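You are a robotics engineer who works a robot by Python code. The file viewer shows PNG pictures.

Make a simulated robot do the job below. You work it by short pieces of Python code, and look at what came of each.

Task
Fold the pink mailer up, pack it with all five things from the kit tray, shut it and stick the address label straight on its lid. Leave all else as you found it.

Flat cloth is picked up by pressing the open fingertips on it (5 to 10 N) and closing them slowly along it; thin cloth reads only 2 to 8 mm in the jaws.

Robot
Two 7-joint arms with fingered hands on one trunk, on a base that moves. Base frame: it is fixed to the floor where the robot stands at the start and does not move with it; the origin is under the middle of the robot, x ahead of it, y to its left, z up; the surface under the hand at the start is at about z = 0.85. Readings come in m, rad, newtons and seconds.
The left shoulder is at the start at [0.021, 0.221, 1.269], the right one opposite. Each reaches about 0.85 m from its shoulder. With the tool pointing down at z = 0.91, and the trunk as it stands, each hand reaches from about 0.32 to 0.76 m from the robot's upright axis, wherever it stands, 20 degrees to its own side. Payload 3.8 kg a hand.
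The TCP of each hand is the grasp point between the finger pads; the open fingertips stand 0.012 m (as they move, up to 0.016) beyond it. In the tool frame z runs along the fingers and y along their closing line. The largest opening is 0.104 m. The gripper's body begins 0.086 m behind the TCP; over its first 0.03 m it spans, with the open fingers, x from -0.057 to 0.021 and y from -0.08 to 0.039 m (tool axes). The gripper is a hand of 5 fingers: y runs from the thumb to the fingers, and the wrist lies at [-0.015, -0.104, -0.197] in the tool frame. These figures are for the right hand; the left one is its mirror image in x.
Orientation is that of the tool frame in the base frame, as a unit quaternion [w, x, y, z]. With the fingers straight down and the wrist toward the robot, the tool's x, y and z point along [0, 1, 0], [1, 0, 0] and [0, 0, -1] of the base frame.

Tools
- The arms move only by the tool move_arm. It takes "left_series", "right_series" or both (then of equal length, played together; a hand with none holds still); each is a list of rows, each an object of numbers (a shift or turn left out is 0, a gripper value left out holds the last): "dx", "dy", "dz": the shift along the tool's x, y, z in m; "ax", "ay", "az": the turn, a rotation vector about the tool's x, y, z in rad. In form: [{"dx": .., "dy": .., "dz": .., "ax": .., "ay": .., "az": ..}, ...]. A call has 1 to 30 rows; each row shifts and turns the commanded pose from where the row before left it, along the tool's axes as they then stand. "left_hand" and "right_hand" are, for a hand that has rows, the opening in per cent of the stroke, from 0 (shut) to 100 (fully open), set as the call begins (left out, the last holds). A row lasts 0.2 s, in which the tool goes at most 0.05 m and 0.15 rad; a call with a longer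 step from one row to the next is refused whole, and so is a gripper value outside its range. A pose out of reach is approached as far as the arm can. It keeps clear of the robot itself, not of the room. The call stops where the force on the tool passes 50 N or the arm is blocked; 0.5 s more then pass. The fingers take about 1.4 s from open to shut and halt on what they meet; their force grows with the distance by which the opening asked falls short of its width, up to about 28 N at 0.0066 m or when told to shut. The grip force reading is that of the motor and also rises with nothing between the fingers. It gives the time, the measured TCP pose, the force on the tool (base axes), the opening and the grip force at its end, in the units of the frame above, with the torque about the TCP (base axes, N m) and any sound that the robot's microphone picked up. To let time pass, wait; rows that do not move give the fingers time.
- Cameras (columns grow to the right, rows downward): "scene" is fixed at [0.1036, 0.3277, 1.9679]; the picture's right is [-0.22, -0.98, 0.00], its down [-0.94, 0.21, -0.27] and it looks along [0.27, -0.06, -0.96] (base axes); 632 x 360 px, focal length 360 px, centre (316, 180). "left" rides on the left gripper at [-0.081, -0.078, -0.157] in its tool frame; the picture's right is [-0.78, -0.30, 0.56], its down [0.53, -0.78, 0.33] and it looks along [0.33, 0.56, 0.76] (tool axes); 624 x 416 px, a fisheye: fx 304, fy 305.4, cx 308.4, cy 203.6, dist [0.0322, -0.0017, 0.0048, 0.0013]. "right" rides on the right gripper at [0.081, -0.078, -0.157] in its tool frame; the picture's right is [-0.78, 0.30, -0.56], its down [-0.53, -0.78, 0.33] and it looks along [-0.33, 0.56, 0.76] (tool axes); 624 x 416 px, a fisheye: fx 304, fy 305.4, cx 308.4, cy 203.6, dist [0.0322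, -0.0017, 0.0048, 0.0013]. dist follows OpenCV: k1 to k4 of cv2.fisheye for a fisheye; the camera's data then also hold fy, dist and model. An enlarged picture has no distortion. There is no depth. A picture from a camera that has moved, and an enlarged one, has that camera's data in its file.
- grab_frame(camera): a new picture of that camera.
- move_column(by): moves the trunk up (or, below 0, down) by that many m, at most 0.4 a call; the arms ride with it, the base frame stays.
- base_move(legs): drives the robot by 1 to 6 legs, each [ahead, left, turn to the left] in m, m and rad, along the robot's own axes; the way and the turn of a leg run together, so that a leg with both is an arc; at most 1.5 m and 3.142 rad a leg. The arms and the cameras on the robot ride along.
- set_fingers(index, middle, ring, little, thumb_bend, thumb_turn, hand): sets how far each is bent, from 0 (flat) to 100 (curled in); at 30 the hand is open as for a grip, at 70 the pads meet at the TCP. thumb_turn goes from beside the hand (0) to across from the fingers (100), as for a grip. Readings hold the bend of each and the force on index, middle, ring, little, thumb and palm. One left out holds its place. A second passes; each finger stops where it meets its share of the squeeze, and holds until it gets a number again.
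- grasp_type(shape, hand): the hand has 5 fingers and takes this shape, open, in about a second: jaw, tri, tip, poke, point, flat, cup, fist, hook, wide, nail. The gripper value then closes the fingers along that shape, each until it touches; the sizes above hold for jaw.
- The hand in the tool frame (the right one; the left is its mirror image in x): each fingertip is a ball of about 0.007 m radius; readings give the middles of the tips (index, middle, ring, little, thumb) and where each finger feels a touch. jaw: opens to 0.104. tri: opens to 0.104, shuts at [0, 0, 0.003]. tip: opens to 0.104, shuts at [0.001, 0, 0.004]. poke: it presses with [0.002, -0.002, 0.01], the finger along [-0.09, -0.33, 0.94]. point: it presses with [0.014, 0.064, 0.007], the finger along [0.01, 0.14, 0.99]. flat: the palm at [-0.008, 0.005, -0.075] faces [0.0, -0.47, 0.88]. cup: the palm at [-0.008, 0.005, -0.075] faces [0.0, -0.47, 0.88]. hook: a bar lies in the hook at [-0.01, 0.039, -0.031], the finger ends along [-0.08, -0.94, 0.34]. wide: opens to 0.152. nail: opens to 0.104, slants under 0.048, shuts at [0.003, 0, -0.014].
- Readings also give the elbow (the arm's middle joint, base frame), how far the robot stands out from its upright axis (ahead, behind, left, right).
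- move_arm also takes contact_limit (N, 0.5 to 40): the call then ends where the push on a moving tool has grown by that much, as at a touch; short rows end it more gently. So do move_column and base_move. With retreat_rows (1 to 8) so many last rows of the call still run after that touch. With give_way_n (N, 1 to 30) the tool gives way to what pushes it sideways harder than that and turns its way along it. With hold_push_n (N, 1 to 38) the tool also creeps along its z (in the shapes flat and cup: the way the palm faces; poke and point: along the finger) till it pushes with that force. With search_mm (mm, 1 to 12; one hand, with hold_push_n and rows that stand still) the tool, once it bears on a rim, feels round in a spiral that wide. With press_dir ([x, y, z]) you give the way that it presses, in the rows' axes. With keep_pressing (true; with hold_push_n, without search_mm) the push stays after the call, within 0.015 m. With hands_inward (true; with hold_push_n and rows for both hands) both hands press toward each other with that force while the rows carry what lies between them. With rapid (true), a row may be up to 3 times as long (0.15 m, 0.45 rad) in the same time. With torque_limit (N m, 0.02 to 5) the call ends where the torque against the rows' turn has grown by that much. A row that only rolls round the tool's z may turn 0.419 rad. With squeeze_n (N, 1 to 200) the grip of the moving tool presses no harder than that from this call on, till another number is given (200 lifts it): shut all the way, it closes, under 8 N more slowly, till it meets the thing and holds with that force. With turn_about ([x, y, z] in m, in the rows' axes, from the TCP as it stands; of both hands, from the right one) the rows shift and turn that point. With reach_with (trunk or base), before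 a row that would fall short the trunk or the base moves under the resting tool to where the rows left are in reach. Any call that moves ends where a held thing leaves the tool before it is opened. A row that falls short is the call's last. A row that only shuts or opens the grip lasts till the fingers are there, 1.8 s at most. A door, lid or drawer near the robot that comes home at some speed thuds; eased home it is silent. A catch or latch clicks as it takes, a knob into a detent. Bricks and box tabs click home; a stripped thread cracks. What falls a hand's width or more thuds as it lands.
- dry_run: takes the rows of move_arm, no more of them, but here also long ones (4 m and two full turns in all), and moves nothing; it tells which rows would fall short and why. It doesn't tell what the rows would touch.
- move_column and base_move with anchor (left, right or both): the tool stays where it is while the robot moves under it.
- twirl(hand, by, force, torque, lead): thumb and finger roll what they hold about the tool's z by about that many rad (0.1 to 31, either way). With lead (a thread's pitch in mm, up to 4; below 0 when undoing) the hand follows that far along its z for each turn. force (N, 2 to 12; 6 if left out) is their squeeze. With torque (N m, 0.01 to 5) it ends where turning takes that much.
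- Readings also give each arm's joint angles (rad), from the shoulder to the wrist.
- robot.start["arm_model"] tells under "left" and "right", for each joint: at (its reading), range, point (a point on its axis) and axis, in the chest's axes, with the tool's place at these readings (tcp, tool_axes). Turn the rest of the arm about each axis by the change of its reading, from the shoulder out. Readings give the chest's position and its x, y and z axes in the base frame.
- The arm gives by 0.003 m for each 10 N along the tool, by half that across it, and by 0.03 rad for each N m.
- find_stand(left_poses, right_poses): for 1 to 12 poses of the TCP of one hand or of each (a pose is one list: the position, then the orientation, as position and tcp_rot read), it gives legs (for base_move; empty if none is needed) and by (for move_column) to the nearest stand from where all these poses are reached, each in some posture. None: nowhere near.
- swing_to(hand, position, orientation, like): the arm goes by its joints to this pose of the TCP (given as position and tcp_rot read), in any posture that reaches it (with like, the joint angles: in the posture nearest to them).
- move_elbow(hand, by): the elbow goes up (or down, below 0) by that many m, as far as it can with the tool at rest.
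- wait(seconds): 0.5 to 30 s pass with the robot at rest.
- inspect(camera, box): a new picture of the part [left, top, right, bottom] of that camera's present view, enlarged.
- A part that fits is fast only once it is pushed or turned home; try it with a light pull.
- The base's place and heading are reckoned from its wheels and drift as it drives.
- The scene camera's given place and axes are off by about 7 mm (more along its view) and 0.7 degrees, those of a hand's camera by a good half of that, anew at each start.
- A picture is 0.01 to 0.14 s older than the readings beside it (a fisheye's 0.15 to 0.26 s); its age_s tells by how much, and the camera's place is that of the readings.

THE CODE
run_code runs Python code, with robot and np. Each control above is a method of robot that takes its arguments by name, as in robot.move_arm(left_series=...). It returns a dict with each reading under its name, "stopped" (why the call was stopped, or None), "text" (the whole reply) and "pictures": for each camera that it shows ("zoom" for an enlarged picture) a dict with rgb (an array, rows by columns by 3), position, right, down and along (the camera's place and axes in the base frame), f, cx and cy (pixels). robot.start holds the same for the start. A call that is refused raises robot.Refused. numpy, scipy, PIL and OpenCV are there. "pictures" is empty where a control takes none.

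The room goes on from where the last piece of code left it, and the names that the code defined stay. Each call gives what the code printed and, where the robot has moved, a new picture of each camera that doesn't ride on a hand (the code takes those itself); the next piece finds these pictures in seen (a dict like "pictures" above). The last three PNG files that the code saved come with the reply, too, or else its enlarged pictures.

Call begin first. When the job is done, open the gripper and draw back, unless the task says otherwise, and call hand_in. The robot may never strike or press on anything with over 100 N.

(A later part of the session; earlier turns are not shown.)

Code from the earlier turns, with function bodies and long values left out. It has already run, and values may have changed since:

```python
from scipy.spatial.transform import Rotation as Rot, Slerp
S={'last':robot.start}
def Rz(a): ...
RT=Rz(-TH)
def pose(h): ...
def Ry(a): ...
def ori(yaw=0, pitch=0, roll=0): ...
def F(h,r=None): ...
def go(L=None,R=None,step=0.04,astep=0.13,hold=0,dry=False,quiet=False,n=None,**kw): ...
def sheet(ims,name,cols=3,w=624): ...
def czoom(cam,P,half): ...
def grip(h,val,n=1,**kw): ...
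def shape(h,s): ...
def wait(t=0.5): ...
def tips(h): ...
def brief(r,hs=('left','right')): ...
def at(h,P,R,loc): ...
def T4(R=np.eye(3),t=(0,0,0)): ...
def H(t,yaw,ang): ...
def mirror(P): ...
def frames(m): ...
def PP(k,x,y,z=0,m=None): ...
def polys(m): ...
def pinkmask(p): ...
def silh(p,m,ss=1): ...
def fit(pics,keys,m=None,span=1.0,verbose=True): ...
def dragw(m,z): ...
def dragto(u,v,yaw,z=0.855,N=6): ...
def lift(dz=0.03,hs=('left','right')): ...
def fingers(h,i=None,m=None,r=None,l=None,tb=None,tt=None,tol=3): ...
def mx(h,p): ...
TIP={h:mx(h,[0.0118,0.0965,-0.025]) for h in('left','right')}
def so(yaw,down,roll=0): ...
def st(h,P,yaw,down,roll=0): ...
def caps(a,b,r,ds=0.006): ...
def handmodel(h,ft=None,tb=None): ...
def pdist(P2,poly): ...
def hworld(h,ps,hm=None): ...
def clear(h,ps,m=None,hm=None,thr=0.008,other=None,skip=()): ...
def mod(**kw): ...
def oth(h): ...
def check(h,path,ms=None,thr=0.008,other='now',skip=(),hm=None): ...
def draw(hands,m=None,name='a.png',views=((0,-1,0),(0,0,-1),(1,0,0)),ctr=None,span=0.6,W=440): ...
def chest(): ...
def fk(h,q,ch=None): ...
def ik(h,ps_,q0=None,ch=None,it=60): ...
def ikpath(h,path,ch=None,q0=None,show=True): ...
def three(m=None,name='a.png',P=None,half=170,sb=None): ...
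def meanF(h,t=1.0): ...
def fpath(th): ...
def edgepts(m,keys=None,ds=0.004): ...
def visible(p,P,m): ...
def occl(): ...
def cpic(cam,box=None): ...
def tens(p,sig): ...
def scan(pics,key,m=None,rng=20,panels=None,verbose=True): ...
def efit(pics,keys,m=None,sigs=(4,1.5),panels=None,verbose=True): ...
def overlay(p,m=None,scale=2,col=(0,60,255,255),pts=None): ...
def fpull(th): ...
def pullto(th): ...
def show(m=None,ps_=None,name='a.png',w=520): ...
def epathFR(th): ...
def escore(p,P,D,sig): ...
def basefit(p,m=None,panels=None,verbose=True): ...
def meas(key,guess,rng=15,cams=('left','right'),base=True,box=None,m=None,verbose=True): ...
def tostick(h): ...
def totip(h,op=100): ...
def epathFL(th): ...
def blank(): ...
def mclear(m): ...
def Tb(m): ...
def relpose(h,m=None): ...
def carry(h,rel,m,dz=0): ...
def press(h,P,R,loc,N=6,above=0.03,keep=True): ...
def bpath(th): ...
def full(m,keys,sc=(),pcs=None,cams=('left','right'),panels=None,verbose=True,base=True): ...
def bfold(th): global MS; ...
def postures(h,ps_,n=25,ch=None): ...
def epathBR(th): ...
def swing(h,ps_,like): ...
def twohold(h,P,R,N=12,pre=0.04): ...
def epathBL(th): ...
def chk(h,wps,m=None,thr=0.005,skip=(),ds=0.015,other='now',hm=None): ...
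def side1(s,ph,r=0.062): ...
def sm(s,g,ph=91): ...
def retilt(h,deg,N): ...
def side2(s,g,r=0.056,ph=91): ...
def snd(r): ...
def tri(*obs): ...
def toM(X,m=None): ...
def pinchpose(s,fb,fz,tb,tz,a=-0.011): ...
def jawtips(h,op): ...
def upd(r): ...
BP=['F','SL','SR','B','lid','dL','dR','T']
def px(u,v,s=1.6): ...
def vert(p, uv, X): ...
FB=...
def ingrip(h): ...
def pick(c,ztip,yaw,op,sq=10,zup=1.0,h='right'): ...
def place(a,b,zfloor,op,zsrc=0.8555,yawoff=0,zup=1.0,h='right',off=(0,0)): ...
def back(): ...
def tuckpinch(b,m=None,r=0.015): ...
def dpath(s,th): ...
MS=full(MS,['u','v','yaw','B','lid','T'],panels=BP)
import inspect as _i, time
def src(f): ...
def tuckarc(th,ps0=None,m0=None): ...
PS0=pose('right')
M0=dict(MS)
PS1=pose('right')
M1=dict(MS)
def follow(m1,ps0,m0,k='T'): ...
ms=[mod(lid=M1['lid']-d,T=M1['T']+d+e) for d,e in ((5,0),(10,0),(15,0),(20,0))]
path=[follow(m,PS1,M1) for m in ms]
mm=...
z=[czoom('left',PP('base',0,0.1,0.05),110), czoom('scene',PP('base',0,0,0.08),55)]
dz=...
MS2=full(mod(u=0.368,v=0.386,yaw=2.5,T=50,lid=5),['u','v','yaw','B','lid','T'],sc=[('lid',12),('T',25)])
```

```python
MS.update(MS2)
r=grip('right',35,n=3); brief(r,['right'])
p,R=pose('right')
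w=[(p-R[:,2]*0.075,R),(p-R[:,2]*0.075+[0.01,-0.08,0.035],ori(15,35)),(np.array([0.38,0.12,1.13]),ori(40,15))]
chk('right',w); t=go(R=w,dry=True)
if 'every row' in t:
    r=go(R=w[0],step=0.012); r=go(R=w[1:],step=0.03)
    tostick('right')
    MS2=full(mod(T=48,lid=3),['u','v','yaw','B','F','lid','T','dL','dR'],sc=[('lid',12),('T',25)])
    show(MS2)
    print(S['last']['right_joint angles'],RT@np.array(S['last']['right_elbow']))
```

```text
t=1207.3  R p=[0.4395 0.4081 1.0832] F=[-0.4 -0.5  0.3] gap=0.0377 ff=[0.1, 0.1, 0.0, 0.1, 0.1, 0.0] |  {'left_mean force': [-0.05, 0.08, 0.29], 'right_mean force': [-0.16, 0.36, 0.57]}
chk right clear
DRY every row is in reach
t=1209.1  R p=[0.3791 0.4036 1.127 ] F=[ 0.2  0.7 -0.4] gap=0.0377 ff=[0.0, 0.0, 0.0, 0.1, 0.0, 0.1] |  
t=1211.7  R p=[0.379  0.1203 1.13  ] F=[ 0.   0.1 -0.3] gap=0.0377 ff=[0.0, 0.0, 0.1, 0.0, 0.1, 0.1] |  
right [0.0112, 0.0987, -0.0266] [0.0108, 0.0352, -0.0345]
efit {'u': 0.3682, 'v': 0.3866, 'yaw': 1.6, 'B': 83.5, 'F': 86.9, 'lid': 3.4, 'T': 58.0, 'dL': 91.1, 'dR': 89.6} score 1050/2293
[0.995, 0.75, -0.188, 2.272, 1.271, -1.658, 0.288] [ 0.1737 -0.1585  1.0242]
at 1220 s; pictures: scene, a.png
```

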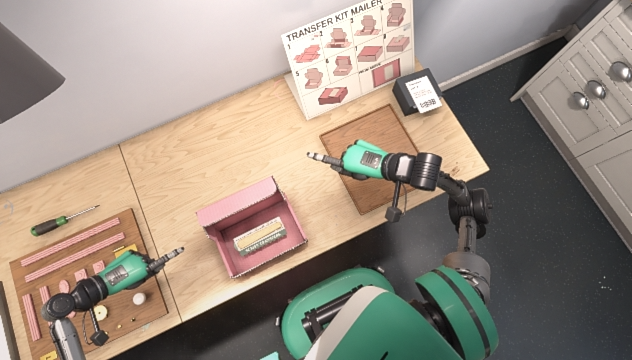

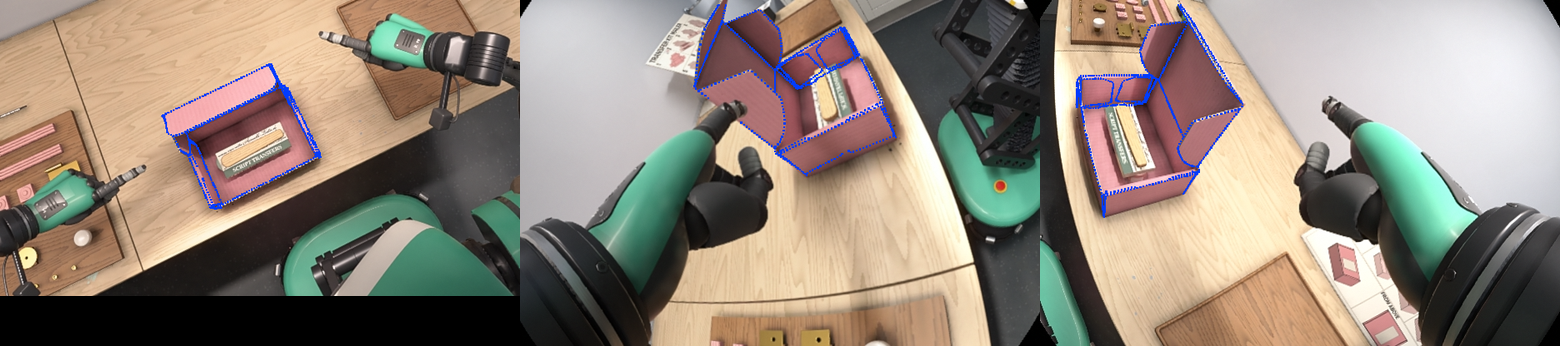

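```python
MS.update(MS2)
def lm(lam,T,m=None):
    m=dict(m or MS); m['lid']=lam+90-m['B']; m['T']=T; return m
def rollpath(k,c0,ms,Rs_,rho=0.007):
    c=np.array(c0,float); out=[]; prev=None
    for m,R in zip(ms,Rs_):
        T=frames(m)[k]; Rel=T[:3,:3].T@R
        if prev is not None:
            w=Rot.from_matrix(Rel@prev.T).as_rotvec(); c=c+rho*np.cross(w,[0,0,-1.])
        prev=Rel; out.append(((T@np.r_[c,1])[:3],c.copy()))
    return out
LT=[(-3,58),(3,64),(10,71),(17,78),(24,85),(31,92),(38,97),(45,101),(51,103),(57,104),(62,104),(66,104),(70,103)]
ms=[lm(*a) for a in LT]
def rori(lam): return so(MS['yaw']+np.interp(lam,[-3,30,60],[70,52,42]),np.interp(lam,[-3,30,60],[40,32,24]))
def lori(lam): return so(MS['yaw']-np.interp(lam,[40,90],[85,70]),np.interp(lam,[40,90],[38,38]),np.interp(lam,[40,80],[LROLL,0]))
Rr=[rori(a[0]) for a in LT]
rp=rollpath('T',(0.054,0.0,-0.008),ms,Rr)
print([np.round(c*1000).tolist() for _,c in rp])
rpath=[at('right',P,R,TIP['right']) for (P,_),R in zip(rp,Rr)]
check('right',rpath,ms,thr=0.006,other=None)
n0=-frames(ms[0])['T'][:3,2]
rpre=[(rpath[0][0]+n0*0.03+[0,-0.05,0.03],Rr[0]),(rpath[0][0]+n0*0.02,Rr[0])]
chk('right',rpre); go(R=rpre+rpath,dry=True)
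for LROLL in (-25,25):
    R=lori(45); print('roll',LROLL,'pad dir',np.round(R@[0,-0.2,0.98],2),'n',np.round(-frames(ms[7])['lid'][:3,2],2))
```

```text
[[54.0, 0.0, -8.0], [53.0, -0.0, -8.0], [51.0, -1.0, -8.0], [49.0, -1.0, -8.0], [48.0, -1.0, -8.0], [46.0, -1.0, -8.0], [45.0, -1.0, -8.0], [44.0, -1.0, -8.0], [43.0, -1.0, -8.0], [42.0, -0.0, -8.0], [42.0, -0.0, -8.0], [41.0, -0.0, -8.0], [41.0, -0.0, -8.0]]
  0 {'T:T3': 1, 'T:M1': 1, 'T:I3': 2, 'T:T2': 2, 'T:M2': 3}
  1 {'T:T3': 3, 'T:M1': 0, 'T:I3': 2, 'T:T2': 5, 'T:M2': 1}
  2 {'T:I3': 2, 'T:M1': -1, 'T:M2': 1}
  3 {'T:I3': 2, 'T:R1': 5, 'T:M1': 1, 'T:M2': 3}
  4 {'T:I3': 1}
  5 {'T:I3': 1}
  6 {'T:I3': 0}
  7 {'T:I3': 0}
  8 {'T:I3': -1}
  9 {'T:I3': -1}
  10 {'T:I3': -1}
  11 {'T:I3': -1}
  12 {'T:I3': -1}
chk right clear
DRY right hand would fall short: row 16, 17, 18 (row 16: joint 4 at its end (1 is at the shoulder); short by 0.019 m and 0.052 rad; the last pose is in reach with the trunk moved by 0.05 m; with reach_with the robot looks for a place from which the rows are in reach)
roll -25 pad dir [-0.35  0.11 -0.93] n [0.71 0.02 0.71]
roll 25 pad dir [ 0.31  0.2  -0.93] n [0.71 0.02 0.71]
at 1220 s; pictures: scene
```

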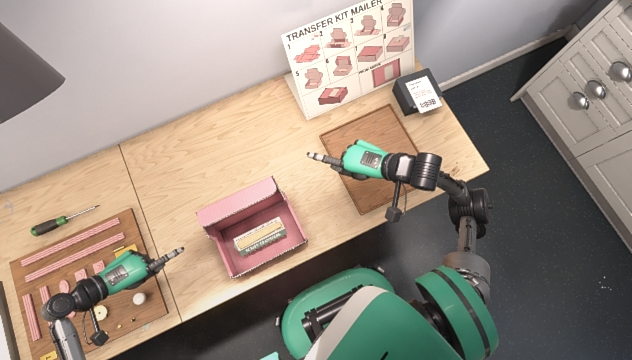

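```python
r=upd(robot.move_column(by=0.09)); brief(r)
print(RT@np.array(r['chest_position']) if 'chest_position' in r else [k for k in r if 'chest' in k])
hmR=handmodel('right'); hmL=handmodel('left')
def minclear(h,ps_,m,hm,skip,other=None):
    c=clear(h,ps_,m,hm,0.04,other,skip); 
    return min([(v,k) for k,v in c.items()]+[(40,'-')])
for i in (0,2,5,8,12):
    print('LT',LT[i])
    for yw in (45,60,75,90):
        s=''
        for dn,ro in ((25,0),(35,0),(45,0),(55,0),(45,20),(45,-20)):
            R=so(MS['yaw']+yw,dn,ro); s+=' %d/%d:%s'%(dn,ro,minclear('right',at('right',rp[i][0],R,TIP['right']),ms[i],hmR,(('T','I3'),('T','I2'))))
        print('  yaw',yw,s)
```

```text
t=1221.9  L p=[0.3816 0.655  1.101 ] F=[-0.9  0.1 -0.7] gap=0.0454 ff=[0.1, 0.0, 0.1, 0.0, 0.0, 0.1] | R p=[0.38   0.119  1.2194] F=[ 0.7 -0.2 -0.2] gap=0.0473 ff=[0.0, 0.1, 0.1, 0.1, 0.0, 0.0] |  
['chest position', 'chest axes']
LT (-3, 58)
  yaw 45  25/0:(0, 'T:L1') 35/0:(4, 'T:R1') 45/0:(11, 'T:R1') 55/0:(21, 'T:M1') 45/20:(17, 'T:L1') 45/-20:(11, 'T:M1')
  yaw 60  25/0:(-8, 'T:M1') 35/0:(-7, 'T:M1') 45/0:(3, 'T:M1') 55/0:(15, 'T:M1') 45/20:(3, 'T:R1') 45/-20:(7, 'T:T2')
  yaw 75  25/0:(-9, 'T:M1') 35/0:(-7, 'T:T2') 45/0:(3, 'T:T2') 55/0:(16, 'T:T3') 45/20:(0, 'T:M1') 45/-20:(10, 'T:T2')
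  yaw 90  25/0:(-11, 'T:T2') 35/0:(-1, 'T:T2') 45/0:(11, 'T:T2') 55/0:(21, 'T:T3') 45/20:(5, 'T:T2') 45/-20:(20, 'T:T3')
LT (10, 71)
  yaw 45  25/0:(1, 'T:R1') 35/0:(6, 'T:R1') 45/0:(17, 'T:M1') 55/0:(26, 'T:M1') 45/20:(21, 'T:L1') 45/-20:(17, 'T:M1')
  yaw 60  25/0:(-10, 'T:M1') 35/0:(-3, 'T:M1') 45/0:(10, 'T:M1') 55/0:(22, 'T:M1') 45/20:(8, 'T:R1') 45/-20:(13, 'T:T2')
  yaw 75  25/0:(-8, 'T:T3') 35/0:(-4, 'T:T2') 45/0:(10, 'T:T2') 55/0:(23, 'T:T3') 45/20:(7, 'T:M1') 45/-20:(14, 'T:T2')
  yaw 90  25/0:(-11, 'T:T2') 35/0:(-1, 'T:T2') 45/0:(13, 'T:T2') 55/0:(26, 'T:T3') 45/20:(10, 'T:M1') 45/-20:(18, 'T:T2')
LT (31, 92)
  yaw 45  25/0:(9, 'T:R1') 35/0:(19, 'T:R1') 45/0:(30, 'T:M1') 55/0:(37, 'T:I1') 45/20:(34, 'T:R1') 45/-20:(28, 'T:M1')
  yaw 60  25/0:(-5, 'T:R1') 35/0:(7, 'T:R1') 45/0:(18, 'T:R1') 55/0:(28, 'T:R1') 45/20:(21, 'T:R1') 45/-20:(18, 'T:M1')
  yaw 75  25/0:(-9, 'T:L1') 35/0:(-6, 'T:R1') 45/0:(6, 'T:R1') 55/0:(16, 'T:R1') 45/20:(8, 'T:L1') 45/-20:(7, 'T:M1')
  yaw 90  25/0:(-11, 'T:T2') 35/0:(-8, 'T:M1') 45/0:(-6, 'T:R1') 55/0:(6, 'T:R1') 45/20:(-5, 'T:L1') 45/-20:(-3, 'T:M1')
LT (51, 103)
  yaw 45  25/0:(20, 'T:L1') 35/0:(25, 'T:L1') 45/0:(28, 'T:I1') 55/0:(25, 'lid:I2') 45/20:(27, 'T:I1') 45/-20:(20, 'T:L1')
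  yaw 60  25/0:(-3, 'T:L1') 35/0:(2, 'T:L1') 45/0:(6, 'T:L1') 55/0:(9, 'T:L1') 45/20:(14, 'T:palm') 45/-20:(3, 'T:L1')
  yaw 75  25/0:(-9, 'T:R1') 35/0:(-9, 'T:R1') 45/0:(-9, 'lid:L1') 55/0:(-4, 'T:R1') 45/20:(-5, 'T:L1') 45/-20:(-10, 'lid:R1')
  yaw 90  25/0:(-10, 'T:T2') 35/0:(-9, 'T:M1') 45/0:(-9, 'T:M1') 55/0:(-9, 'T:M1') 45/20:(-8, 'lid:R1') 45/-20:(-10, 'T:T2')
LT (70, 103)
  yaw 45  25/0:(7, 'F:R1') 35/0:(13, 'F:I3') 45/0:(13, 'F:I3') 55/0:(13, 'F:I3') 45/20:(14, 'F:I3') 45/-20:(7, 'T:L1')
  yaw 60  25/0:(-6, 'T:palm') 35/0:(-4, 'T:L1') 45/0:(-5, 'T:L1') 55/0:(-4, 'T:L1') 45/20:(2, 'T:palm') 45/-20:(-8, 'T:R1')
  yaw 75  25/0:(-14, 'lid:palm') 35/0:(-10, 'lid:L1') 45/0:(-9, 'lid:L1') 55/0:(-8, 'lid:R1') 45/20:(-8, 'T:L2') 45/-20:(-9, 'T:M1')
  yaw 90  25/0:(-12, 'lid:palm') 35/0:(-9, 'dR:R2') 45/0:(-8, 'lid:M1') 55/0:(-8, 'lid:M2') 45/20:(-10, 'T:M1') 45/-20:(-11, 'lid:T2')
at 1222 s; pictures: scene
```

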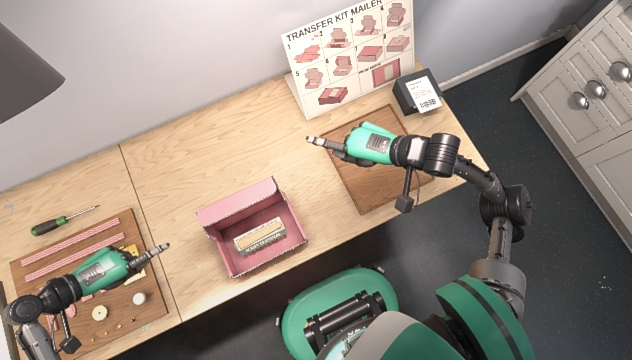

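```python
def rori(lam): return so(MS['yaw']+np.interp(lam,[-3,30,60],[50,44,38]),np.interp(lam,[-3,30,60],[55,42,34]))
def lori(lam): return so(MS['yaw']-np.interp(lam,[40,90],[88,80]),np.interp(lam,[40,90],[46,42]),np.interp(lam,[40,85],[-30,0]))
Rr=[rori(a[0]) for a in LT]
rp=rollpath('T',(0.056,0.0,-0.008),ms,Rr)
print([np.round(c*1000).tolist() for _,c in rp])
rpath=[at('right',P,R,TIP['right']) for (P,_),R in zip(rp,Rr)]
check('right',rpath,ms,thr=0.012,other=None,skip=(('T','I3'),))
n0=-frames(ms[0])['T'][:3,2]
rpre=[(rpath[0][0]+n0*0.03+[0,-0.05,0.03],Rr[0]),(rpath[0][0]+n0*0.02,Rr[0])]
chk('right',rpre); go(R=rpre+rpath,dry=True)
LT2=LT[7:]+[(75,98),(80,94),(85,90),(90,86)]
ms2=[lm(*a) for a in LT2]; Rl=[lori(a[0]) for a in LT2]
lp=rollpath('lid',(0.068,0.02,-0.008),ms2,Rl)
print([np.round(c*1000).tolist() for _,c in lp])
lpath=[at('left',P,R,TIP['left']) for (P,_),R in zip(lp,Rl)]
for i,(ps_,m) in enumerate(zip(lpath,ms2)):
    o=hworld('right',rpath[min(7+i,len(rpath)-1)],hmR)
    print(LT2[i],clear('left',ps_,m,hmL,0.02,o,(('lid','I3'),)))
n1=-frames(ms2[0])['lid'][:3,2]
lpre=[(lpath[0][0]+n1*0.04+[0,0.08,0.04],Rl[0]),(lpath[0][0]+n1*0.02,Rl[0])]
chk('left',lpre,ms2[0],other=hworld('right',rpath[7],hmR)); go(L=lpre+lpath,dry=True)
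```

```text
[[56.0, 0.0, -8.0], [55.0, -0.0, -8.0], [53.0, -1.0, -8.0], [52.0, -1.0, -8.0], [50.0, -1.0, -8.0], [49.0, -1.0, -8.0], [48.0, -1.0, -8.0], [46.0, -1.0, -8.0], [45.0, -1.0, -8.0], [45.0, -1.0, -8.0], [44.0, -1.0, -8.0], [44.0, -1.0, -8.0], [43.0, -1.0, -8.0]]
  0 {'T:I2': 11}
  8 {'T:I2': 12}
  9 {'T:I2': 11}
  10 {'T:I2': 10}
  11 {'T:I2': 9}
  12 {'F:I3': 12, 'T:I2': 9}
chk right clear
DRY every row is in reach
[[68.0, 20.0, -8.0], [68.0, 20.0, -8.0], [67.0, 20.0, -8.0], [67.0, 20.0, -8.0], [67.0, 20.0, -8.0], [66.0, 20.0, -8.0], [66.0, 20.0, -8.0], [66.0, 20.0, -8.0], [65.0, 19.0, -8.0], [65.0, 20.0, -8.0]]
(45, 101) {'lid:R1': 15, 'lid:M3': 18, 'lid:T1': 19, 'lid:R2': 16, 'lid:I2': 10, 'lid:M1': 4, 'lid:T3': -4, 'lid:T2': -6, 'lid:M2': 5, 'dL:R1': 15, 'dL:M3': 18, 'dL:T1': 19, 'dL:R2': 16, 'dL:M1': 7, 'dL:T3': 2, 'dL:T2': -2, 'dL:M2': 7}
(51, 103) {'lid:R1': 16, 'lid:R2': 17, 'lid:I2': 10, 'lid:M1': 6, 'lid:T3': -1, 'lid:T2': -3, 'lid:M2': 7, 'dL:R1': 16, 'dL:R2': 17, 'dL:M1': 9, 'dL:T3': 3, 'dL:T2': 1, 'dL:M2': 9}
(57, 104) {'lid:R1': 17, 'lid:R2': 18, 'lid:I2': 11, 'lid:M1': 7, 'lid:T3': 2, 'lid:T2': 0, 'lid:M2': 9, 'dL:R1': 17, 'dL:R2': 18, 'dL:M1': 10, 'dL:T3': 5, 'dL:T2': 3, 'dL:M2': 11}
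(62, 104) {'lid:R1': 18, 'lid:R2': 19, 'lid:I2': 11, 'lid:M1': 8, 'lid:T3': 4, 'lid:T2': 2, 'lid:M2': 10, 'dL:R1': 18, 'dL:R2': 19, 'dL:M1': 11, 'dL:T3': 6, 'dL:T2': 4, 'dL:M2': 12}
(66, 104) {'lid:R1': 18, 'lid:R2': 19, 'lid:I2': 12, 'lid:M1': 9, 'lid:T3': 5, 'lid:T2': 3, 'lid:M2': 10, 'dL:R1': 18, 'dL:R2': 19, 'dL:M1': 11, 'dL:T3': 7, 'dL:T2': 5, 'dL:M2': 13}
(70, 103) {'lid:R1': 18, 'lid:R2': 19, 'lid:I2': 12, 'lid:M1': 10, 'lid:T3': 6, 'lid:T2': 4, 'lid:M2': 11, 'dL:R1': 18, 'dL:R2': 19, 'dL:M1': 12, 'dL:T3': 8, 'dL:T2': 6, 'dL:M2': 13}
(75, 98) {'lid:R1': 18, 'lid:R2': 19, 'lid:I2': 12, 'lid:M1': 10, 'lid:T3': 8, 'lid:T2': 6, 'lid:M2': 11, 'dL:R1': 18, 'dL:R2': 19, 'dL:M1': 12, 'dL:T3': 9, 'dL:T2': 7, 'dL:M2': 14}
(80, 94) {'lid:R1': 17, 'lid:R2': 19, 'lid:I2': 12, 'lid:M1': 10, 'lid:T3': 9, 'lid:T2': 7, 'lid:M2': 11, 'dL:R1': 18, 'dL:R2': 19, 'dL:M1': 13, 'dL:T3': 10, 'dL:T2': 8, 'dL:M2': 14}
(85, 90) {'lid:R1': 17, 'lid:R2': 18, 'lid:I2': 12, 'lid:M1': 10, 'lid:T3': 10, 'lid:T2': 8, 'lid:M2': 11, 'dL:R1': 17, 'dL:R2': 18, 'dL:M1': 13, 'dL:T3': 11, 'dL:T2': 9, 'dL:M2': 14, 'rL:T2': 17, 'rL:T3': 19, 'IL:T2': 17, 'IL:T3': 19}
(90, 86) {'eBL:R1': 17, 'eBL:R2': 18, 'eBL:M1': 17, 'eBL:M2': 17, 'lid:R1': 14, 'lid:R2': 15, 'lid:I2': 13, 'lid:M1': 9, 'lid:T3': 10, 'lid:T2': 8, 'lid:M2': 10, 'dL:R1': 14, 'dL:R2': 15, 'dL:M1': 11, 'dL:T3': 11, 'dL:T2': 9, 'dL:M2': 12, 'SL:R1': 20, 'SL:T2': 17, 'SL:T3': 19, 'SL:M2': 18, 'rL:R1': 16, 'rL:R2': 17, 'rL:M1': 15, 'rL:T3': 14, 'rL:T2': 12, 'rL:M2': 15, 'IL:R1': 16, 'IL:R2': 17, 'IL:M1': 15, 'IL:T3': 14, 'IL:T2': 12, 'IL:M2': 15}
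chk left clear
DRY every row is in reach
at 1222 s; pictures: scene
```

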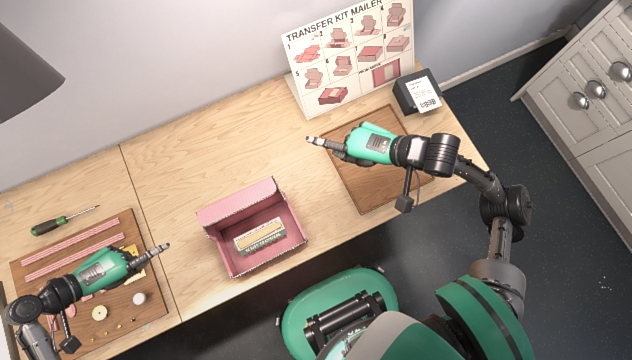

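```python
def lori(lam): return Rz(MS['yaw'])@Ry(np.interp(lam,[40,85],[22,0]))@so(-80,np.interp(lam,[40,85],[58,55]))
Rl=[lori(a[0]) for a in LT2]
lp=rollpath('lid',(0.070,0.035,-0.008),ms2,Rl)
print([np.round(c*1000).tolist() for _,c in lp])
lpath=[at('left',P,R,TIP['left']) for (P,_),R in zip(lp,Rl)]
for i,(ps_,m) in enumerate(zip(lpath,ms2)):
    o=hworld('right',rpath[min(7+i,len(rpath)-1)],hmR)
    print(LT2[i],clear('left',ps_,m,hmL,0.02,o,(('lid','I3'),)),np.round(ps_[0]+ps_[1]@[0.015,-0.104,-0.197],2))
lpre=[(lpath[0][0]+n1*0.02+[0,0.08,0.04],Rl[0]),(lpath[0][0]+n1*0.02,Rl[0])]
chk('left',lpre,ms2[0],other=hworld('right',rpath[7],hmR)); go(L=lpre+lpath,dry=True)
```

```text
[[70.0, 35.0, -8.0], [70.0, 35.0, -8.0], [69.0, 35.0, -8.0], [69.0, 35.0, -8.0], [69.0, 35.0, -8.0], [68.0, 35.0, -8.0], [68.0, 35.0, -8.0], [68.0, 35.0, -8.0], [68.0, 35.0, -8.0], [67.0, 35.0, -8.0]]
(45, 101) {'lid:I2': 13} [0.48 0.56 1.2 ]
(51, 103) {'lid:I2': 13} [0.47 0.56 1.19]
(57, 104) {'lid:I2': 13} [0.45 0.56 1.19]
(62, 104) {'lid:I2': 14} [0.44 0.56 1.19]
(66, 104) {'lid:I2': 14} [0.43 0.56 1.18]
(70, 103) {'lid:I2': 14} [0.42 0.56 1.18]
(75, 98) {'lid:I2': 14} [0.41 0.57 1.18]
(80, 94) {'lid:I2': 14} [0.39 0.57 1.17]
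(85, 90) {'lid:I2': 14} [0.38 0.57 1.16]
(90, 86) {'lid:I2': 14} [0.38 0.57 1.16]
chk left clear
DRY every row is in reach
at 1222 s; pictures: scene
```

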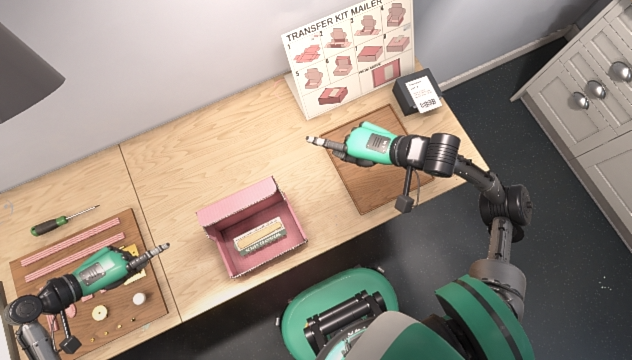

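```python
def mt(h): return np.array(S['last'][h+'_fingertips'][0])
def stat(s=''):
    r=S['last']; print(s,'R',np.round(F('right'),1),r['right_finger forces'][0],np.round(tips('right')[0],4),'L',np.round(F('left'),1),r['left_finger forces'][0],np.round(tips('left')[0],4))
r=go(R=rpre,step=0.03,quiet=True)
for i in range(0,5):
    r=go(R=at('right',rp[i][0],Rr[i],mt('right')),step=0.007,astep=0.06,quiet=True); stat(LT[i])
MS2=full(ms[4],['u','v','yaw','B','lid','T'],sc=[('lid',12),('T',15)])
print('lam',MS2['B']+MS2['lid']-90, 'tip in T',np.round(np.linalg.inv(frames(MS2)['T'])@np.r_[tips('right')[0],1],4))
show(MS2)
```

```text
(-3, 58) R [-0.4  0.2 -0.1] 0.0 [0.4203 0.3911 1.1139] L [0.2 0.1 0. ] 0.0 [0.3934 0.5648 1.1439]
(3, 64) R [-0.2 -0.9  0.3] 0.4 [0.4022 0.3909 1.107 ] L [1.  1.  0.1] 0.1 [0.3933 0.5647 1.1441]
(10, 71) R [ 0.4 -1.1  1.9] 1.6 [0.3722 0.3833 1.0856] L [0.3 1.8 0.6] 0.1 [0.3934 0.5646 1.144 ]
(17, 78) R [ 0.3 -0.2  1.4] 1.3 [0.3566 0.3907 1.0792] L [-0.3  0.3 -0.3] 0.0 [0.3932 0.5646 1.1441]
(24, 85) R [ 0.8 -0.3  0.4] 0.0 [0.343  0.3769 1.0418] L [-0.1 -0.3  0.1] 0.0 [0.3933 0.5648 1.144 ]
efit {'u': 0.3673, 'v': 0.3852, 'yaw': 1.1, 'B': 87.2, 'lid': 18.1, 'T': 74.0} score 567/1660
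lam 15.306322711128487 tip in T [ 0.0647 -0.0078  0.0287  1.    ]
at 1231 s; pictures: scene, a.png
```

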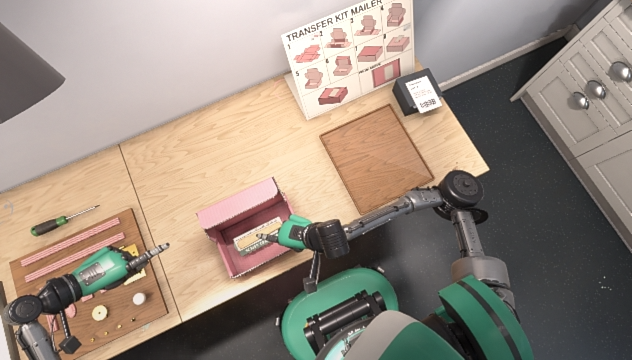

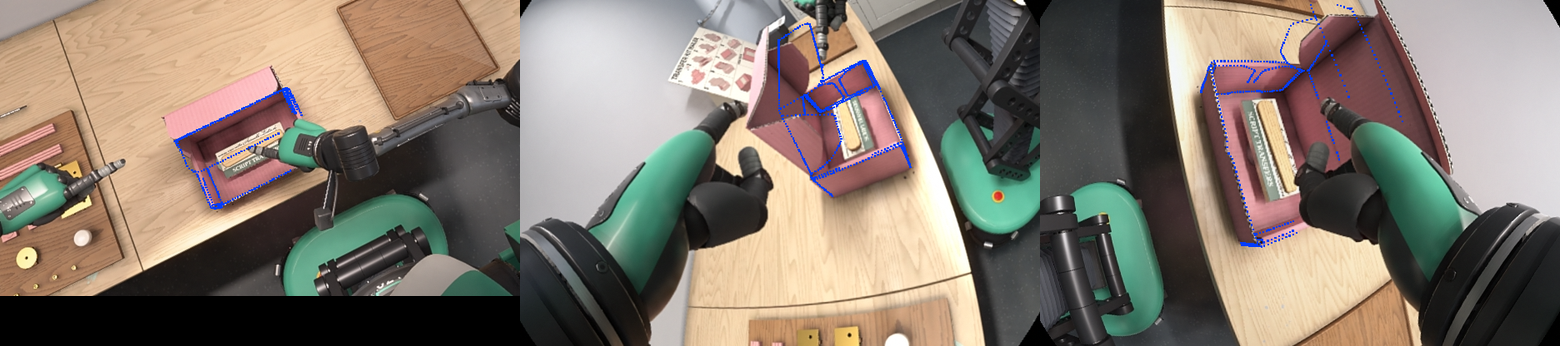

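```python
print([np.round(p,4).tolist() for p,_ in rp[:5]])
def scan2(pcs,m,rl=20,rt=20,stp=3):
    best=(-1,None)
    for dl in np.arange(-rl,rl+0.1,stp):
        for dt in np.arange(-rt,rt+0.1,stp):
            mm=dict(m); mm['lid']+=dl; mm['T']+=dt; P,D,K=edgepts(mm,['lid','T','dL','dR']); s=0
            for p in pcs:
                v=visible(p,P,mm); s+=escore(p,P[v],D[v],2.5)
            if s>best[0]: best=(s,mm)
    return best[1]
def meas(m,rl=15,rt=15,stp=5,keys=('u','v','yaw','B','lid','T')):
    pcs=[cpic('scene',FB),cpic('left'),cpic('right')]; S['pcs']=pcs
    m=basefit(pcs,m,panels=BP,verbose=False)
    if rl: m=scan2(pcs,m,rl,rt,stp)
    m=efit(pcs,list(keys),m,sigs=(2.5,1.5))
    print('  lam %.1f T %.1f'%(m['B']+m['lid']-90,m['T']),'R tip in T',np.round((np.linalg.inv(frames(m)['T'])@np.r_[tips('right')[0],1])[:3]*1000,1),'L tip in lid',np.round((np.linalg.inv(frames(m)['lid'])@np.r_[tips('left')[0],1])[:3]*1000,1))
    return m
p,R=pose('right')
r=go(R=(p+[-0.005,0,0.11],None),step=0.03,quiet=True)
t0=time.time(); MS2=meas(MS); print(time.time()-t0)
show(MS2)
```

```text
[[0.4191, 0.388, 1.1131], [0.3977, 0.3872, 1.1032], [0.3757, 0.3863, 1.0886], [0.3572, 0.3855, 1.0716], [0.3424, 0.3849, 1.053]]
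efit {'u': 0.3682, 'v': 0.3874, 'yaw': 1.7, 'B': 85.3, 'lid': 1.6, 'T': 63.1} score 782/1810
  lam -3.1 T 63.1 R tip in T [145.1  -9.9  -4.9] L tip in lid [213.8 176.9  63.6]
6.657634019851685
at 1232 s; pictures: scene, a.png
```

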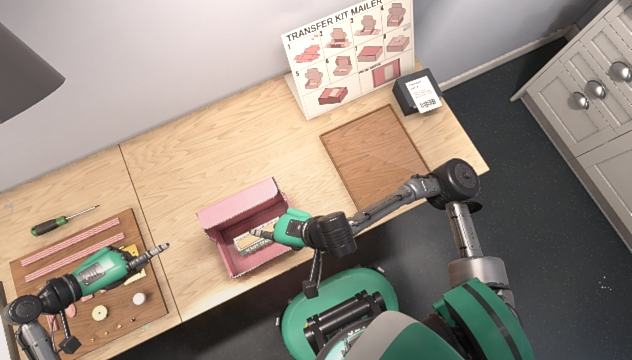

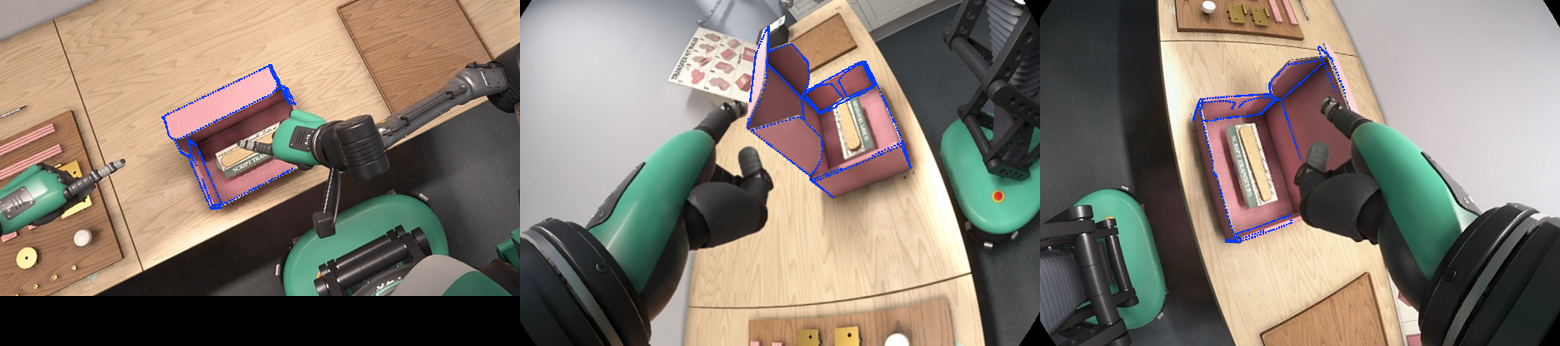

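```python
MS.update(MS2)
from scipy.spatial.transform import Slerp
def slerp(Ra,Rb,t): return Slerp([0,1],Rot.from_matrix([Ra,Rb]))(float(np.clip(t,0,1))).as_matrix()
def lori2(lam):
    if lam>=45: return lori(lam)
    return slerp(so(MS['yaw']-112,35,0),lori(45),(lam+3)/48)
lams=[-3,5,13,21,29,37,45]
ms1=[lm(a,63) for a in lams]; Rl1=[lori2(a) for a in lams]
lp1=rollpath('lid',(0.066,0.035,-0.008),ms1,Rl1)
print([np.round(c*1000).tolist() for _,c in lp1])
lpath=[at('left',P,R,TIP['left']) for (P,_),R in zip(lp1,Rl1)]
Rpark=st('right',[0.30,0.30,1.13],45,45)
chk('right',[Rpark]); go(R=Rpark,dry=True)
o=hworld('right',Rpark,hmR)
for a,ps_,m in zip(lams,lpath,ms1):
    print(a,clear('left',ps_,m,hmL,0.02,o,(('lid','I3'),)),np.round(ps_[0]+ps_[1]@[0.015,-0.104,-0.197],2))
lpre=[(lpath[0][0]+[0.03,0.14,0.06],Rl1[0]),(lpath[0][0]+[0.02,0,0],Rl1[0])]
chk('left',lpre,other=o); go(L=lpre+lpath,dry=True)
```

```text
[[66.0, 35.0, -8.0], [65.0, 36.0, -8.0], [63.0, 36.0, -8.0], [62.0, 36.0, -8.0], [61.0, 37.0, -8.0], [59.0, 37.0, -8.0], [58.0, 37.0, -8.0]]
chk right clear
DRY every row is in reach
-3 {'lid:I1': 9, 'lid:I2': 3} [0.56 0.61 1.15]
5 {'lid:I1': 12, 'lid:I2': 4, 'lid:T3': 19} [0.54 0.61 1.16]
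13 {'lid:I1': 16, 'lid:I2': 6, 'lid:T3': 17, 'dL:T3': 19} [0.53 0.6  1.17]
21 {'lid:T2': 18, 'lid:I2': 8, 'lid:T3': 16, 'lid:I1': 20, 'dL:T2': 18, 'dL:T3': 17} [0.52 0.59 1.18]
29 {'lid:T2': 18, 'lid:I2': 10, 'lid:T3': 16, 'dL:T2': 18, 'dL:T3': 17} [0.51 0.58 1.18]
37 {'lid:T2': 19, 'lid:I2': 11, 'lid:T3': 17, 'dL:T2': 19, 'dL:T3': 19} [0.5  0.57 1.19]
45 {'lid:I2': 13} [0.49 0.56 1.19]
chk left clear
DRY left hand would fall short: row 4, 5 (row 4: joint 6 at its end (1 is at the shoulder); short by 0.022 m and 0.07 rad; another posture of the arm reaches the last pose; with reach_with the robot looks for a place from which the rows are in reach)
at 1232 s; pictures: scene
```

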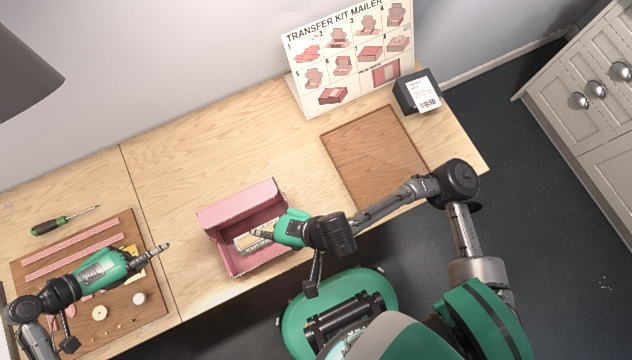

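```python
best=None
for yw,dn,ro in ((-108,35,0),(-104,35,0),(-108,25,0),(-108,45,0),(-108,35,-20),(-108,35,20),(-112,45,-20)):
    Ra=so(MS['yaw']+yw,dn,ro)
    Rl1=[slerp(Ra,lori(45),(a+3)/48) for a in lams]
    lp1=rollpath('lid',(0.068,0.04,-0.008),ms1,Rl1)
    lpath=[at('left',P,R,TIP['left']) for (P,_),R in zip(lp1,Rl1)]
    lpre=[(lpath[0][0]+[0.012,0.12,0.04],Rl1[0]),(lpath[0][0]+[0.012,0,0],Rl1[0])]
    t=go(L=lpre+lpath,dry=True,quiet=True)
    print(yw,dn,ro,[minclear('left',ps_,m,hmL,(('lid','I3'),('lid','I2'))) for ps_,m in zip(lpath[:4],ms1)],t[:120])
```

```text
-108 35 0 [(7, 'lid:I1'), (10, 'lid:I1'), (14, 'lid:T3'), (14, 'lid:T3')] left hand would fall short: row 5 (row 5: the arm is stretched; short by 0.028 m and 0.087 rad; another posture of the a
-104 35 0 [(5, 'lid:I1'), (9, 'lid:I1'), (11, 'lid:T3'), (12, 'dL:T3')] left hand would fall short: row 4 (row 4: the arm is stretched; short by 0.017 m and 0.052 rad; another posture of the a
-108 25 0 [(8, 'lid:I1'), (11, 'lid:I1'), (12, 'lid:T3'), (12, 'dL:T3')] left hand would fall short: row 4, 5 (row 4: joint 6 at its end (1 is at the shoulder); short by 0.01 m and 0.035 rad; a
-108 45 0 [(5, 'lid:I1'), (10, 'lid:I1'), (15, 'lid:I1'), (16, 'lid:T3')] left hand would fall short: row 5 (row 5: the arm is stretched; short by 0.005 m and 0.017 rad; another posture of the a
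-108 35 -20 [(8, 'lid:T3'), (8, 'dL:T3'), (8, 'lid:T3'), (10, 'dL:T3')] left hand would fall short: row 4 (row 4: joint 6 at its end (1 is at the shoulder); short by 0.028 m and 0.105 rad; ano
-108 35 20 [(4, 'lid:I1'), (8, 'lid:I1'), (13, 'lid:I1'), (18, 'lid:I1')] left hand would fall short: row 7 (row 7: the arm is stretched; short by 0.021 m and 0.087 rad; another posture of the a
-112 45 -20 [(8, 'lid:I1'), (11, 'lid:T3'), (12, 'lid:T3'), (13, 'lid:T3')] left hand would fall short: row 5 (row 5: joint 6 at its end (1 is at the shoulder); short by 0.018 m and 0.07 rad; anot
at 1232 s; pictures: scene
```

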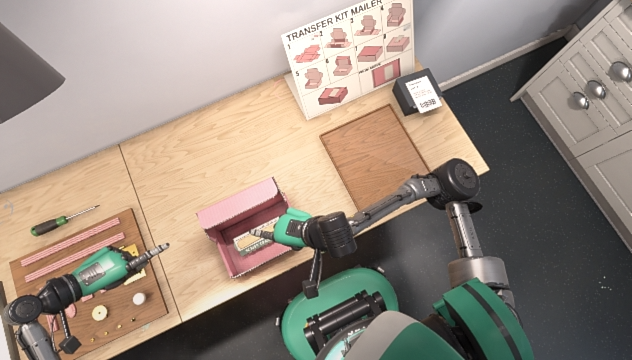

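```python
print(RT@np.array(S['last']['chest position']), S['last']['left_joint angles'])
for yw,dn,ro in ((-108,45,0),(-110,42,0),(-104,42,0)):
    Ra=so(MS['yaw']+yw,dn,ro)
    Rl1=[slerp(Ra,lori(45),(a+3)/48) for a in lams]
    lp1=rollpath('lid',(0.075,0.035,-0.008),ms1,Rl1)
    lpath=[at('left',P,R,TIP['left']) for (P,_),R in zip(lp1,Rl1)]
    lpre=[(lpath[0][0]+[0.012,0.04,0.15],so(-80,45)),(lpath[0][0]+[0.018,0.0,0.09],Rl1[0]),(lpath[0][0]+[0.012,0,0],Rl1[0])]
    t=go(L=lpre+lpath,dry=True,quiet=True); ok=chk('left',lpre,other=o)
    print(yw,dn,ro,[minclear('left',ps_,m,hmL,(('lid','I3'),('lid','I2'))) for ps_,m in zip(lpath[:4],ms1)],t[:150])
    if ok and 'every row' in t: break
```

```text
[-0.0731  0.2607  1.2435] [0.735, 1.302, -0.377, 1.452, 2.126, -1.587, -1.203]
chk left clear
-108 45 0 [(5, 'lid:I1'), (10, 'lid:I1'), (15, 'lid:I1'), (16, 'lid:T3')] every row is in reach
at 1232 s; pictures: scene
```

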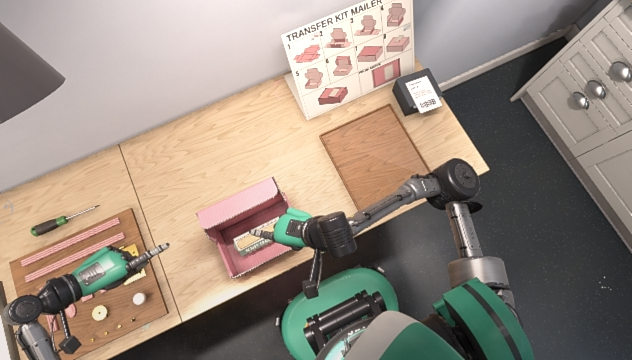

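```python
Ra=so(MS['yaw']-106,45,0)
Rl1=[slerp(Ra,lori(45),(a+3)/48) for a in lams]
lp1=rollpath('lid',(0.132,0.03,-0.008),ms1,Rl1); print([np.round(c*1000).tolist() for _,c in lp1])
lpath=[at('left',P,R,TIP['left']) for (P,_),R in zip(lp1,Rl1)]
lpre=[(lpath[0][0]+[0.012,0.04,0.10],so(-80,45)),(lpath[0][0]+[0.018,0.0,0.05],Rl1[0]),(lpath[0][0]+[0.012,0,0],Rl1[0])]
Rpark=st('right',[0.33,0.19,1.06],62,28)
o=hworld('right',Rpark,hmR)
wr=[(pose('right')[0]+[0,-0.12,0],None),Rpark]
ok=chk('right',wr); t1=go(R=wr,dry=True)
ok&=chk('left',lpre,other=o); t=go(L=lpre+lpath,dry=True)
check('left',lpath,ms1,thr=0.008,other=o,skip=(('lid','I3'),))
if ok and 'every row' in t and 'every row' in t1:
    go(R=wr,quiet=True); go(L=lpre,step=0.03,quiet=True)
    for a,ps_ in zip(lams[:4],lpath[:4]):
        go(L=ps_,step=0.007,astep=0.06,quiet=True); stat(a)
    MS2=meas(lm(20,63),10,5,5); show(MS2)
```

```text
[[132.0, 30.0, -8.0], [131.0, 30.0, -8.0], [129.0, 31.0, -8.0], [128.0, 31.0, -8.0], [127.0, 32.0, -8.0], [125.0, 32.0, -8.0], [124.0, 32.0, -8.0]]
chk right clear
DRY every row is in reach
chk left clear
DRY every row is in reach
  0 {'lid:I2': 1, 'T:I3': 2, 'T:I2': 1}
  1 {'lid:I2': 3, 'T:I3': 4, 'T:I2': 4}
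  2 {'lid:I2': 5, 'T:I3': 7, 'T:I2': 6}
  3 {'lid:I2': 7}
-3 R [-0.4  0.7  0.8] 0.0 [0.332  0.1928 1.0657] L [ 0.4 -0.3  0.5] 0.3 [0.4625 0.4218 1.0582]
5 R [-0.4 -0.4  0.3] 0.1 [0.3325 0.1927 1.0655] L [ 0.1 -0.2 -1.3] 0.8 [0.4481 0.4204 1.0581]
13 R [-0.1  0.8  0.2] 0.0 [0.3321 0.1925 1.0653] L [ 1.5 -0.7  1.1] 1.3 [0.426  0.425  1.0495]
21 R [1.1 0.4 0.8] 0.1 [0.3322 0.1928 1.0657] L [ 0.2  0.1 -0.3] 0.5 [0.4074 0.415  1.0572]
efit {'u': 0.3436, 'v': 0.3842, 'yaw': 6.1, 'B': 89.8, 'lid': 9.4, 'T': 61.5} score 686/1630
  lam 9.2 T 61.5 R tip in T [  77.2 -189.2   35. ] L tip in lid [129.9  23.8 -11.4]
at 1242 s; pictures: scene, a.png
```

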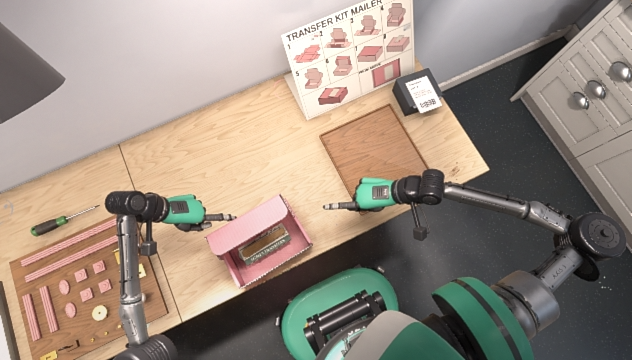

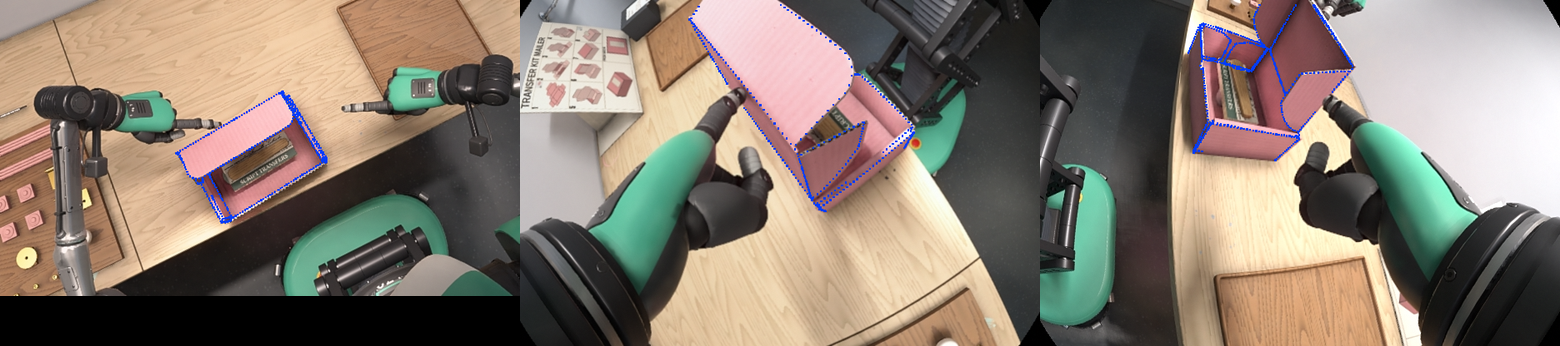

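```python
MS.update(MS2)
Rf=so(MS['yaw']+32,32)
def fpt(m,d=0): return PP('F',0.028,-0.012,-0.008-d,m)
print('front pt',fpt(MS),toM(fpt(MS)))
wr=[st('right',[0.215,0.22,0.99],50,32),at('right',fpt(MS,0.03)+[0,0,0.05],Rf,TIP['right']),at('right',fpt(MS,0.012),Rf,TIP['right']),at('right',fpt(MS,0.0),Rf,TIP['right'])]
ok=chk('right',wr,skip=(('F','I3'),)); t1=go(R=wr,dry=True)
seq=[(0,10),(0.012,15),(0.025,21),(0.038,27),(0.05,33),(0.05,39),(0.05,45)]
def shifted(d,lam,T=62):
    m=lm(lam,T); m['u']=MS['u']+d; return m
ms1=[shifted(*a) for a in seq]
Rl0=pose('left')[1]
Rl1=[slerp(Rl0,lori(45),(a[1]-10)/35) for a in seq]
lp1=rollpath('lid',(0.127,0.024,-0.008),ms1,Rl1)
lpath=[at('left',P,R,TIP['left']) for (P,_),R in zip(lp1,Rl1)]
rpath=[at('right',fpt(m),Rf,TIP['right']) for m in ms1]
for m,a,b in zip(ms1,lpath,rpath):
    print(clear('left',a,m,hmL,0.008,hworld('right',b,hmR),(('lid','I3'),)),clear('right',b,m,hmR,0.008,None,(('F','I3'),)))
t2=go(L=lpath,dry=True)
```

```text
front pt [0.2573 0.387  0.8795] [-0.0855  0.012   0.0275]
chk right clear
DRY right hand would fall short: row 2, 3, 4, 5, 6, 7, 8, 9 (row 2: joint 4 at its end (1 is at the shoulder); short by 0.035 m and 0.052 rad; another posture of the arm reaches the last pose; with reach_with the robot looks for a place from which the rows are in reach)
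{'lid:I2': 5, 'T:I3': 8, 'T:I2': 7} {'F:I2': 7}
{'lid:I2': 7} {'F:I2': 7}
{} {'F:I2': 7}
{} {'F:I2': 7}
{} {'F:I2': 7}
{} {'F:I2': 7}
{} {'F:I2': 7}
DRY every row is in reach
at 1242 s; pictures: scene
```

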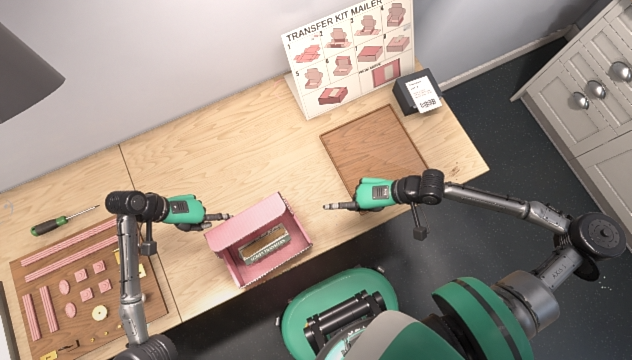

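```python
print(S['last']['right_joint angles'],RT@np.array(S['last']['right_elbow']))
for yw,dn in ((40,25),(48,25),(40,18),(48,18)):
    Rf=so(MS['yaw']+yw,dn)
    wr=[st('right',[0.245,0.25,0.97],75,dn),at('right',fpt(MS,0.02)+[0,-0.03,0.04],Rf,TIP['right']),at('right',fpt(MS,0.01),Rf,TIP['right']),at('right',fpt(MS,0.0),Rf,TIP['right'])]
    ok=chk('right',wr,skip=(('F','I3'),('F','I2')),thr=0.008); t1=go(R=wr,dry=True,quiet=True); print(yw,dn,t1[:150], np.round(wr[-1][0]+Rf@[-0.015,-0.104,-0.197],3))
    if ok and 'every row' in t1: break
```

```text
[0.632, 1.478, -0.705, 2.363, 1.677, -0.747, -0.353] [ 0.0088 -0.2487  1.2135]
chk right clear
40 25 every row is in reach [0.114 0.199 1.001]
at 1242 s; pictures: scene
```

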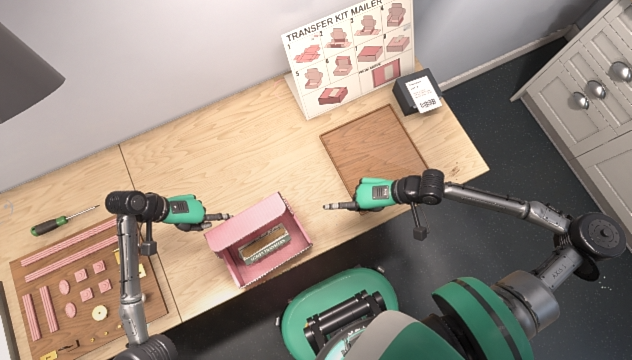

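```python
rpath=[at('right',fpt(m),Rf,TIP['right']) for m in ms1]
for m,a,b in zip(ms1,lpath,rpath):
    c=clear('right',b,m,hmR,0.008,hworld('left',a,hmL),(('F','I3'),('F','I2')))
    if c: print(c)
go(R=wr[:3],step=0.025); go(R=wr[3],step=0.005,quiet=True); stat('touch')
for i in (1,2,3):
    go(L=lpath[i],R=rpath[i],step=0.005,astep=0.05,quiet=True); stat(seq[i])
MS2=meas(ms1[3],10,5,5); show(MS2)
```

```text
{'table:M1': 8}
{'table:T2': 6, 'table:M1': 8, 'table:T3': 8}
{'table:T2': 5, 'table:M1': 8, 'table:T3': 7}
{'table:T2': 5, 'table:M1': 8, 'table:T3': 7}
{'table:T2': 5, 'table:M1': 8, 'table:T3': 7}
t=1245.7  R p=[0.1944 0.3144 0.8329] F=[0.4 0.4 0.4] gap=0.0481 ff=[0.0, 0.0, 0.1, 0.1, 0.0, 0.0] |  {'left_touch': [[-0.0135, 0.0995, -0.0273], None, None, None, None]}
touch R [-1.1  0.2 -0.7] 1.2 [0.2581 0.3916 0.8814] L [ 1.  -1.1  0.5] 0.1 [0.4182 0.4199 1.0486]
(0.012, 15) R [-0.5  0.  -0.7] 1.5 [0.2689 0.3834 0.8739] L [ 0.5 -0.1  0.3] 0.9 [0.4133 0.4111 1.0527]
(0.025, 21) R [-1.3 -1.9 -0.6] 2.0 [0.2807 0.3898 0.8804] L [1.8 0.7 0.4] 1.5 [0.4082 0.4148 1.0442]
(0.038, 27) R [-2.3 -0.8 -0.8] 2.2 [0.2949 0.3863 0.8768] L [1.1 0.6 0.2] 1.9 [0.4029 0.4145 1.0386]
efit {'u': 0.3806, 'v': 0.403, 'yaw': 14.8, 'B': 91.5, 'lid': 28.4, 'T': 55.0} score 476/1317
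  lam 29.9 T 55.0 R tip in T [ 71.2   5.8 185.6] L tip in lid [121.3   5.4 -12.7]
at 1250 s; pictures: scene, a.png
```

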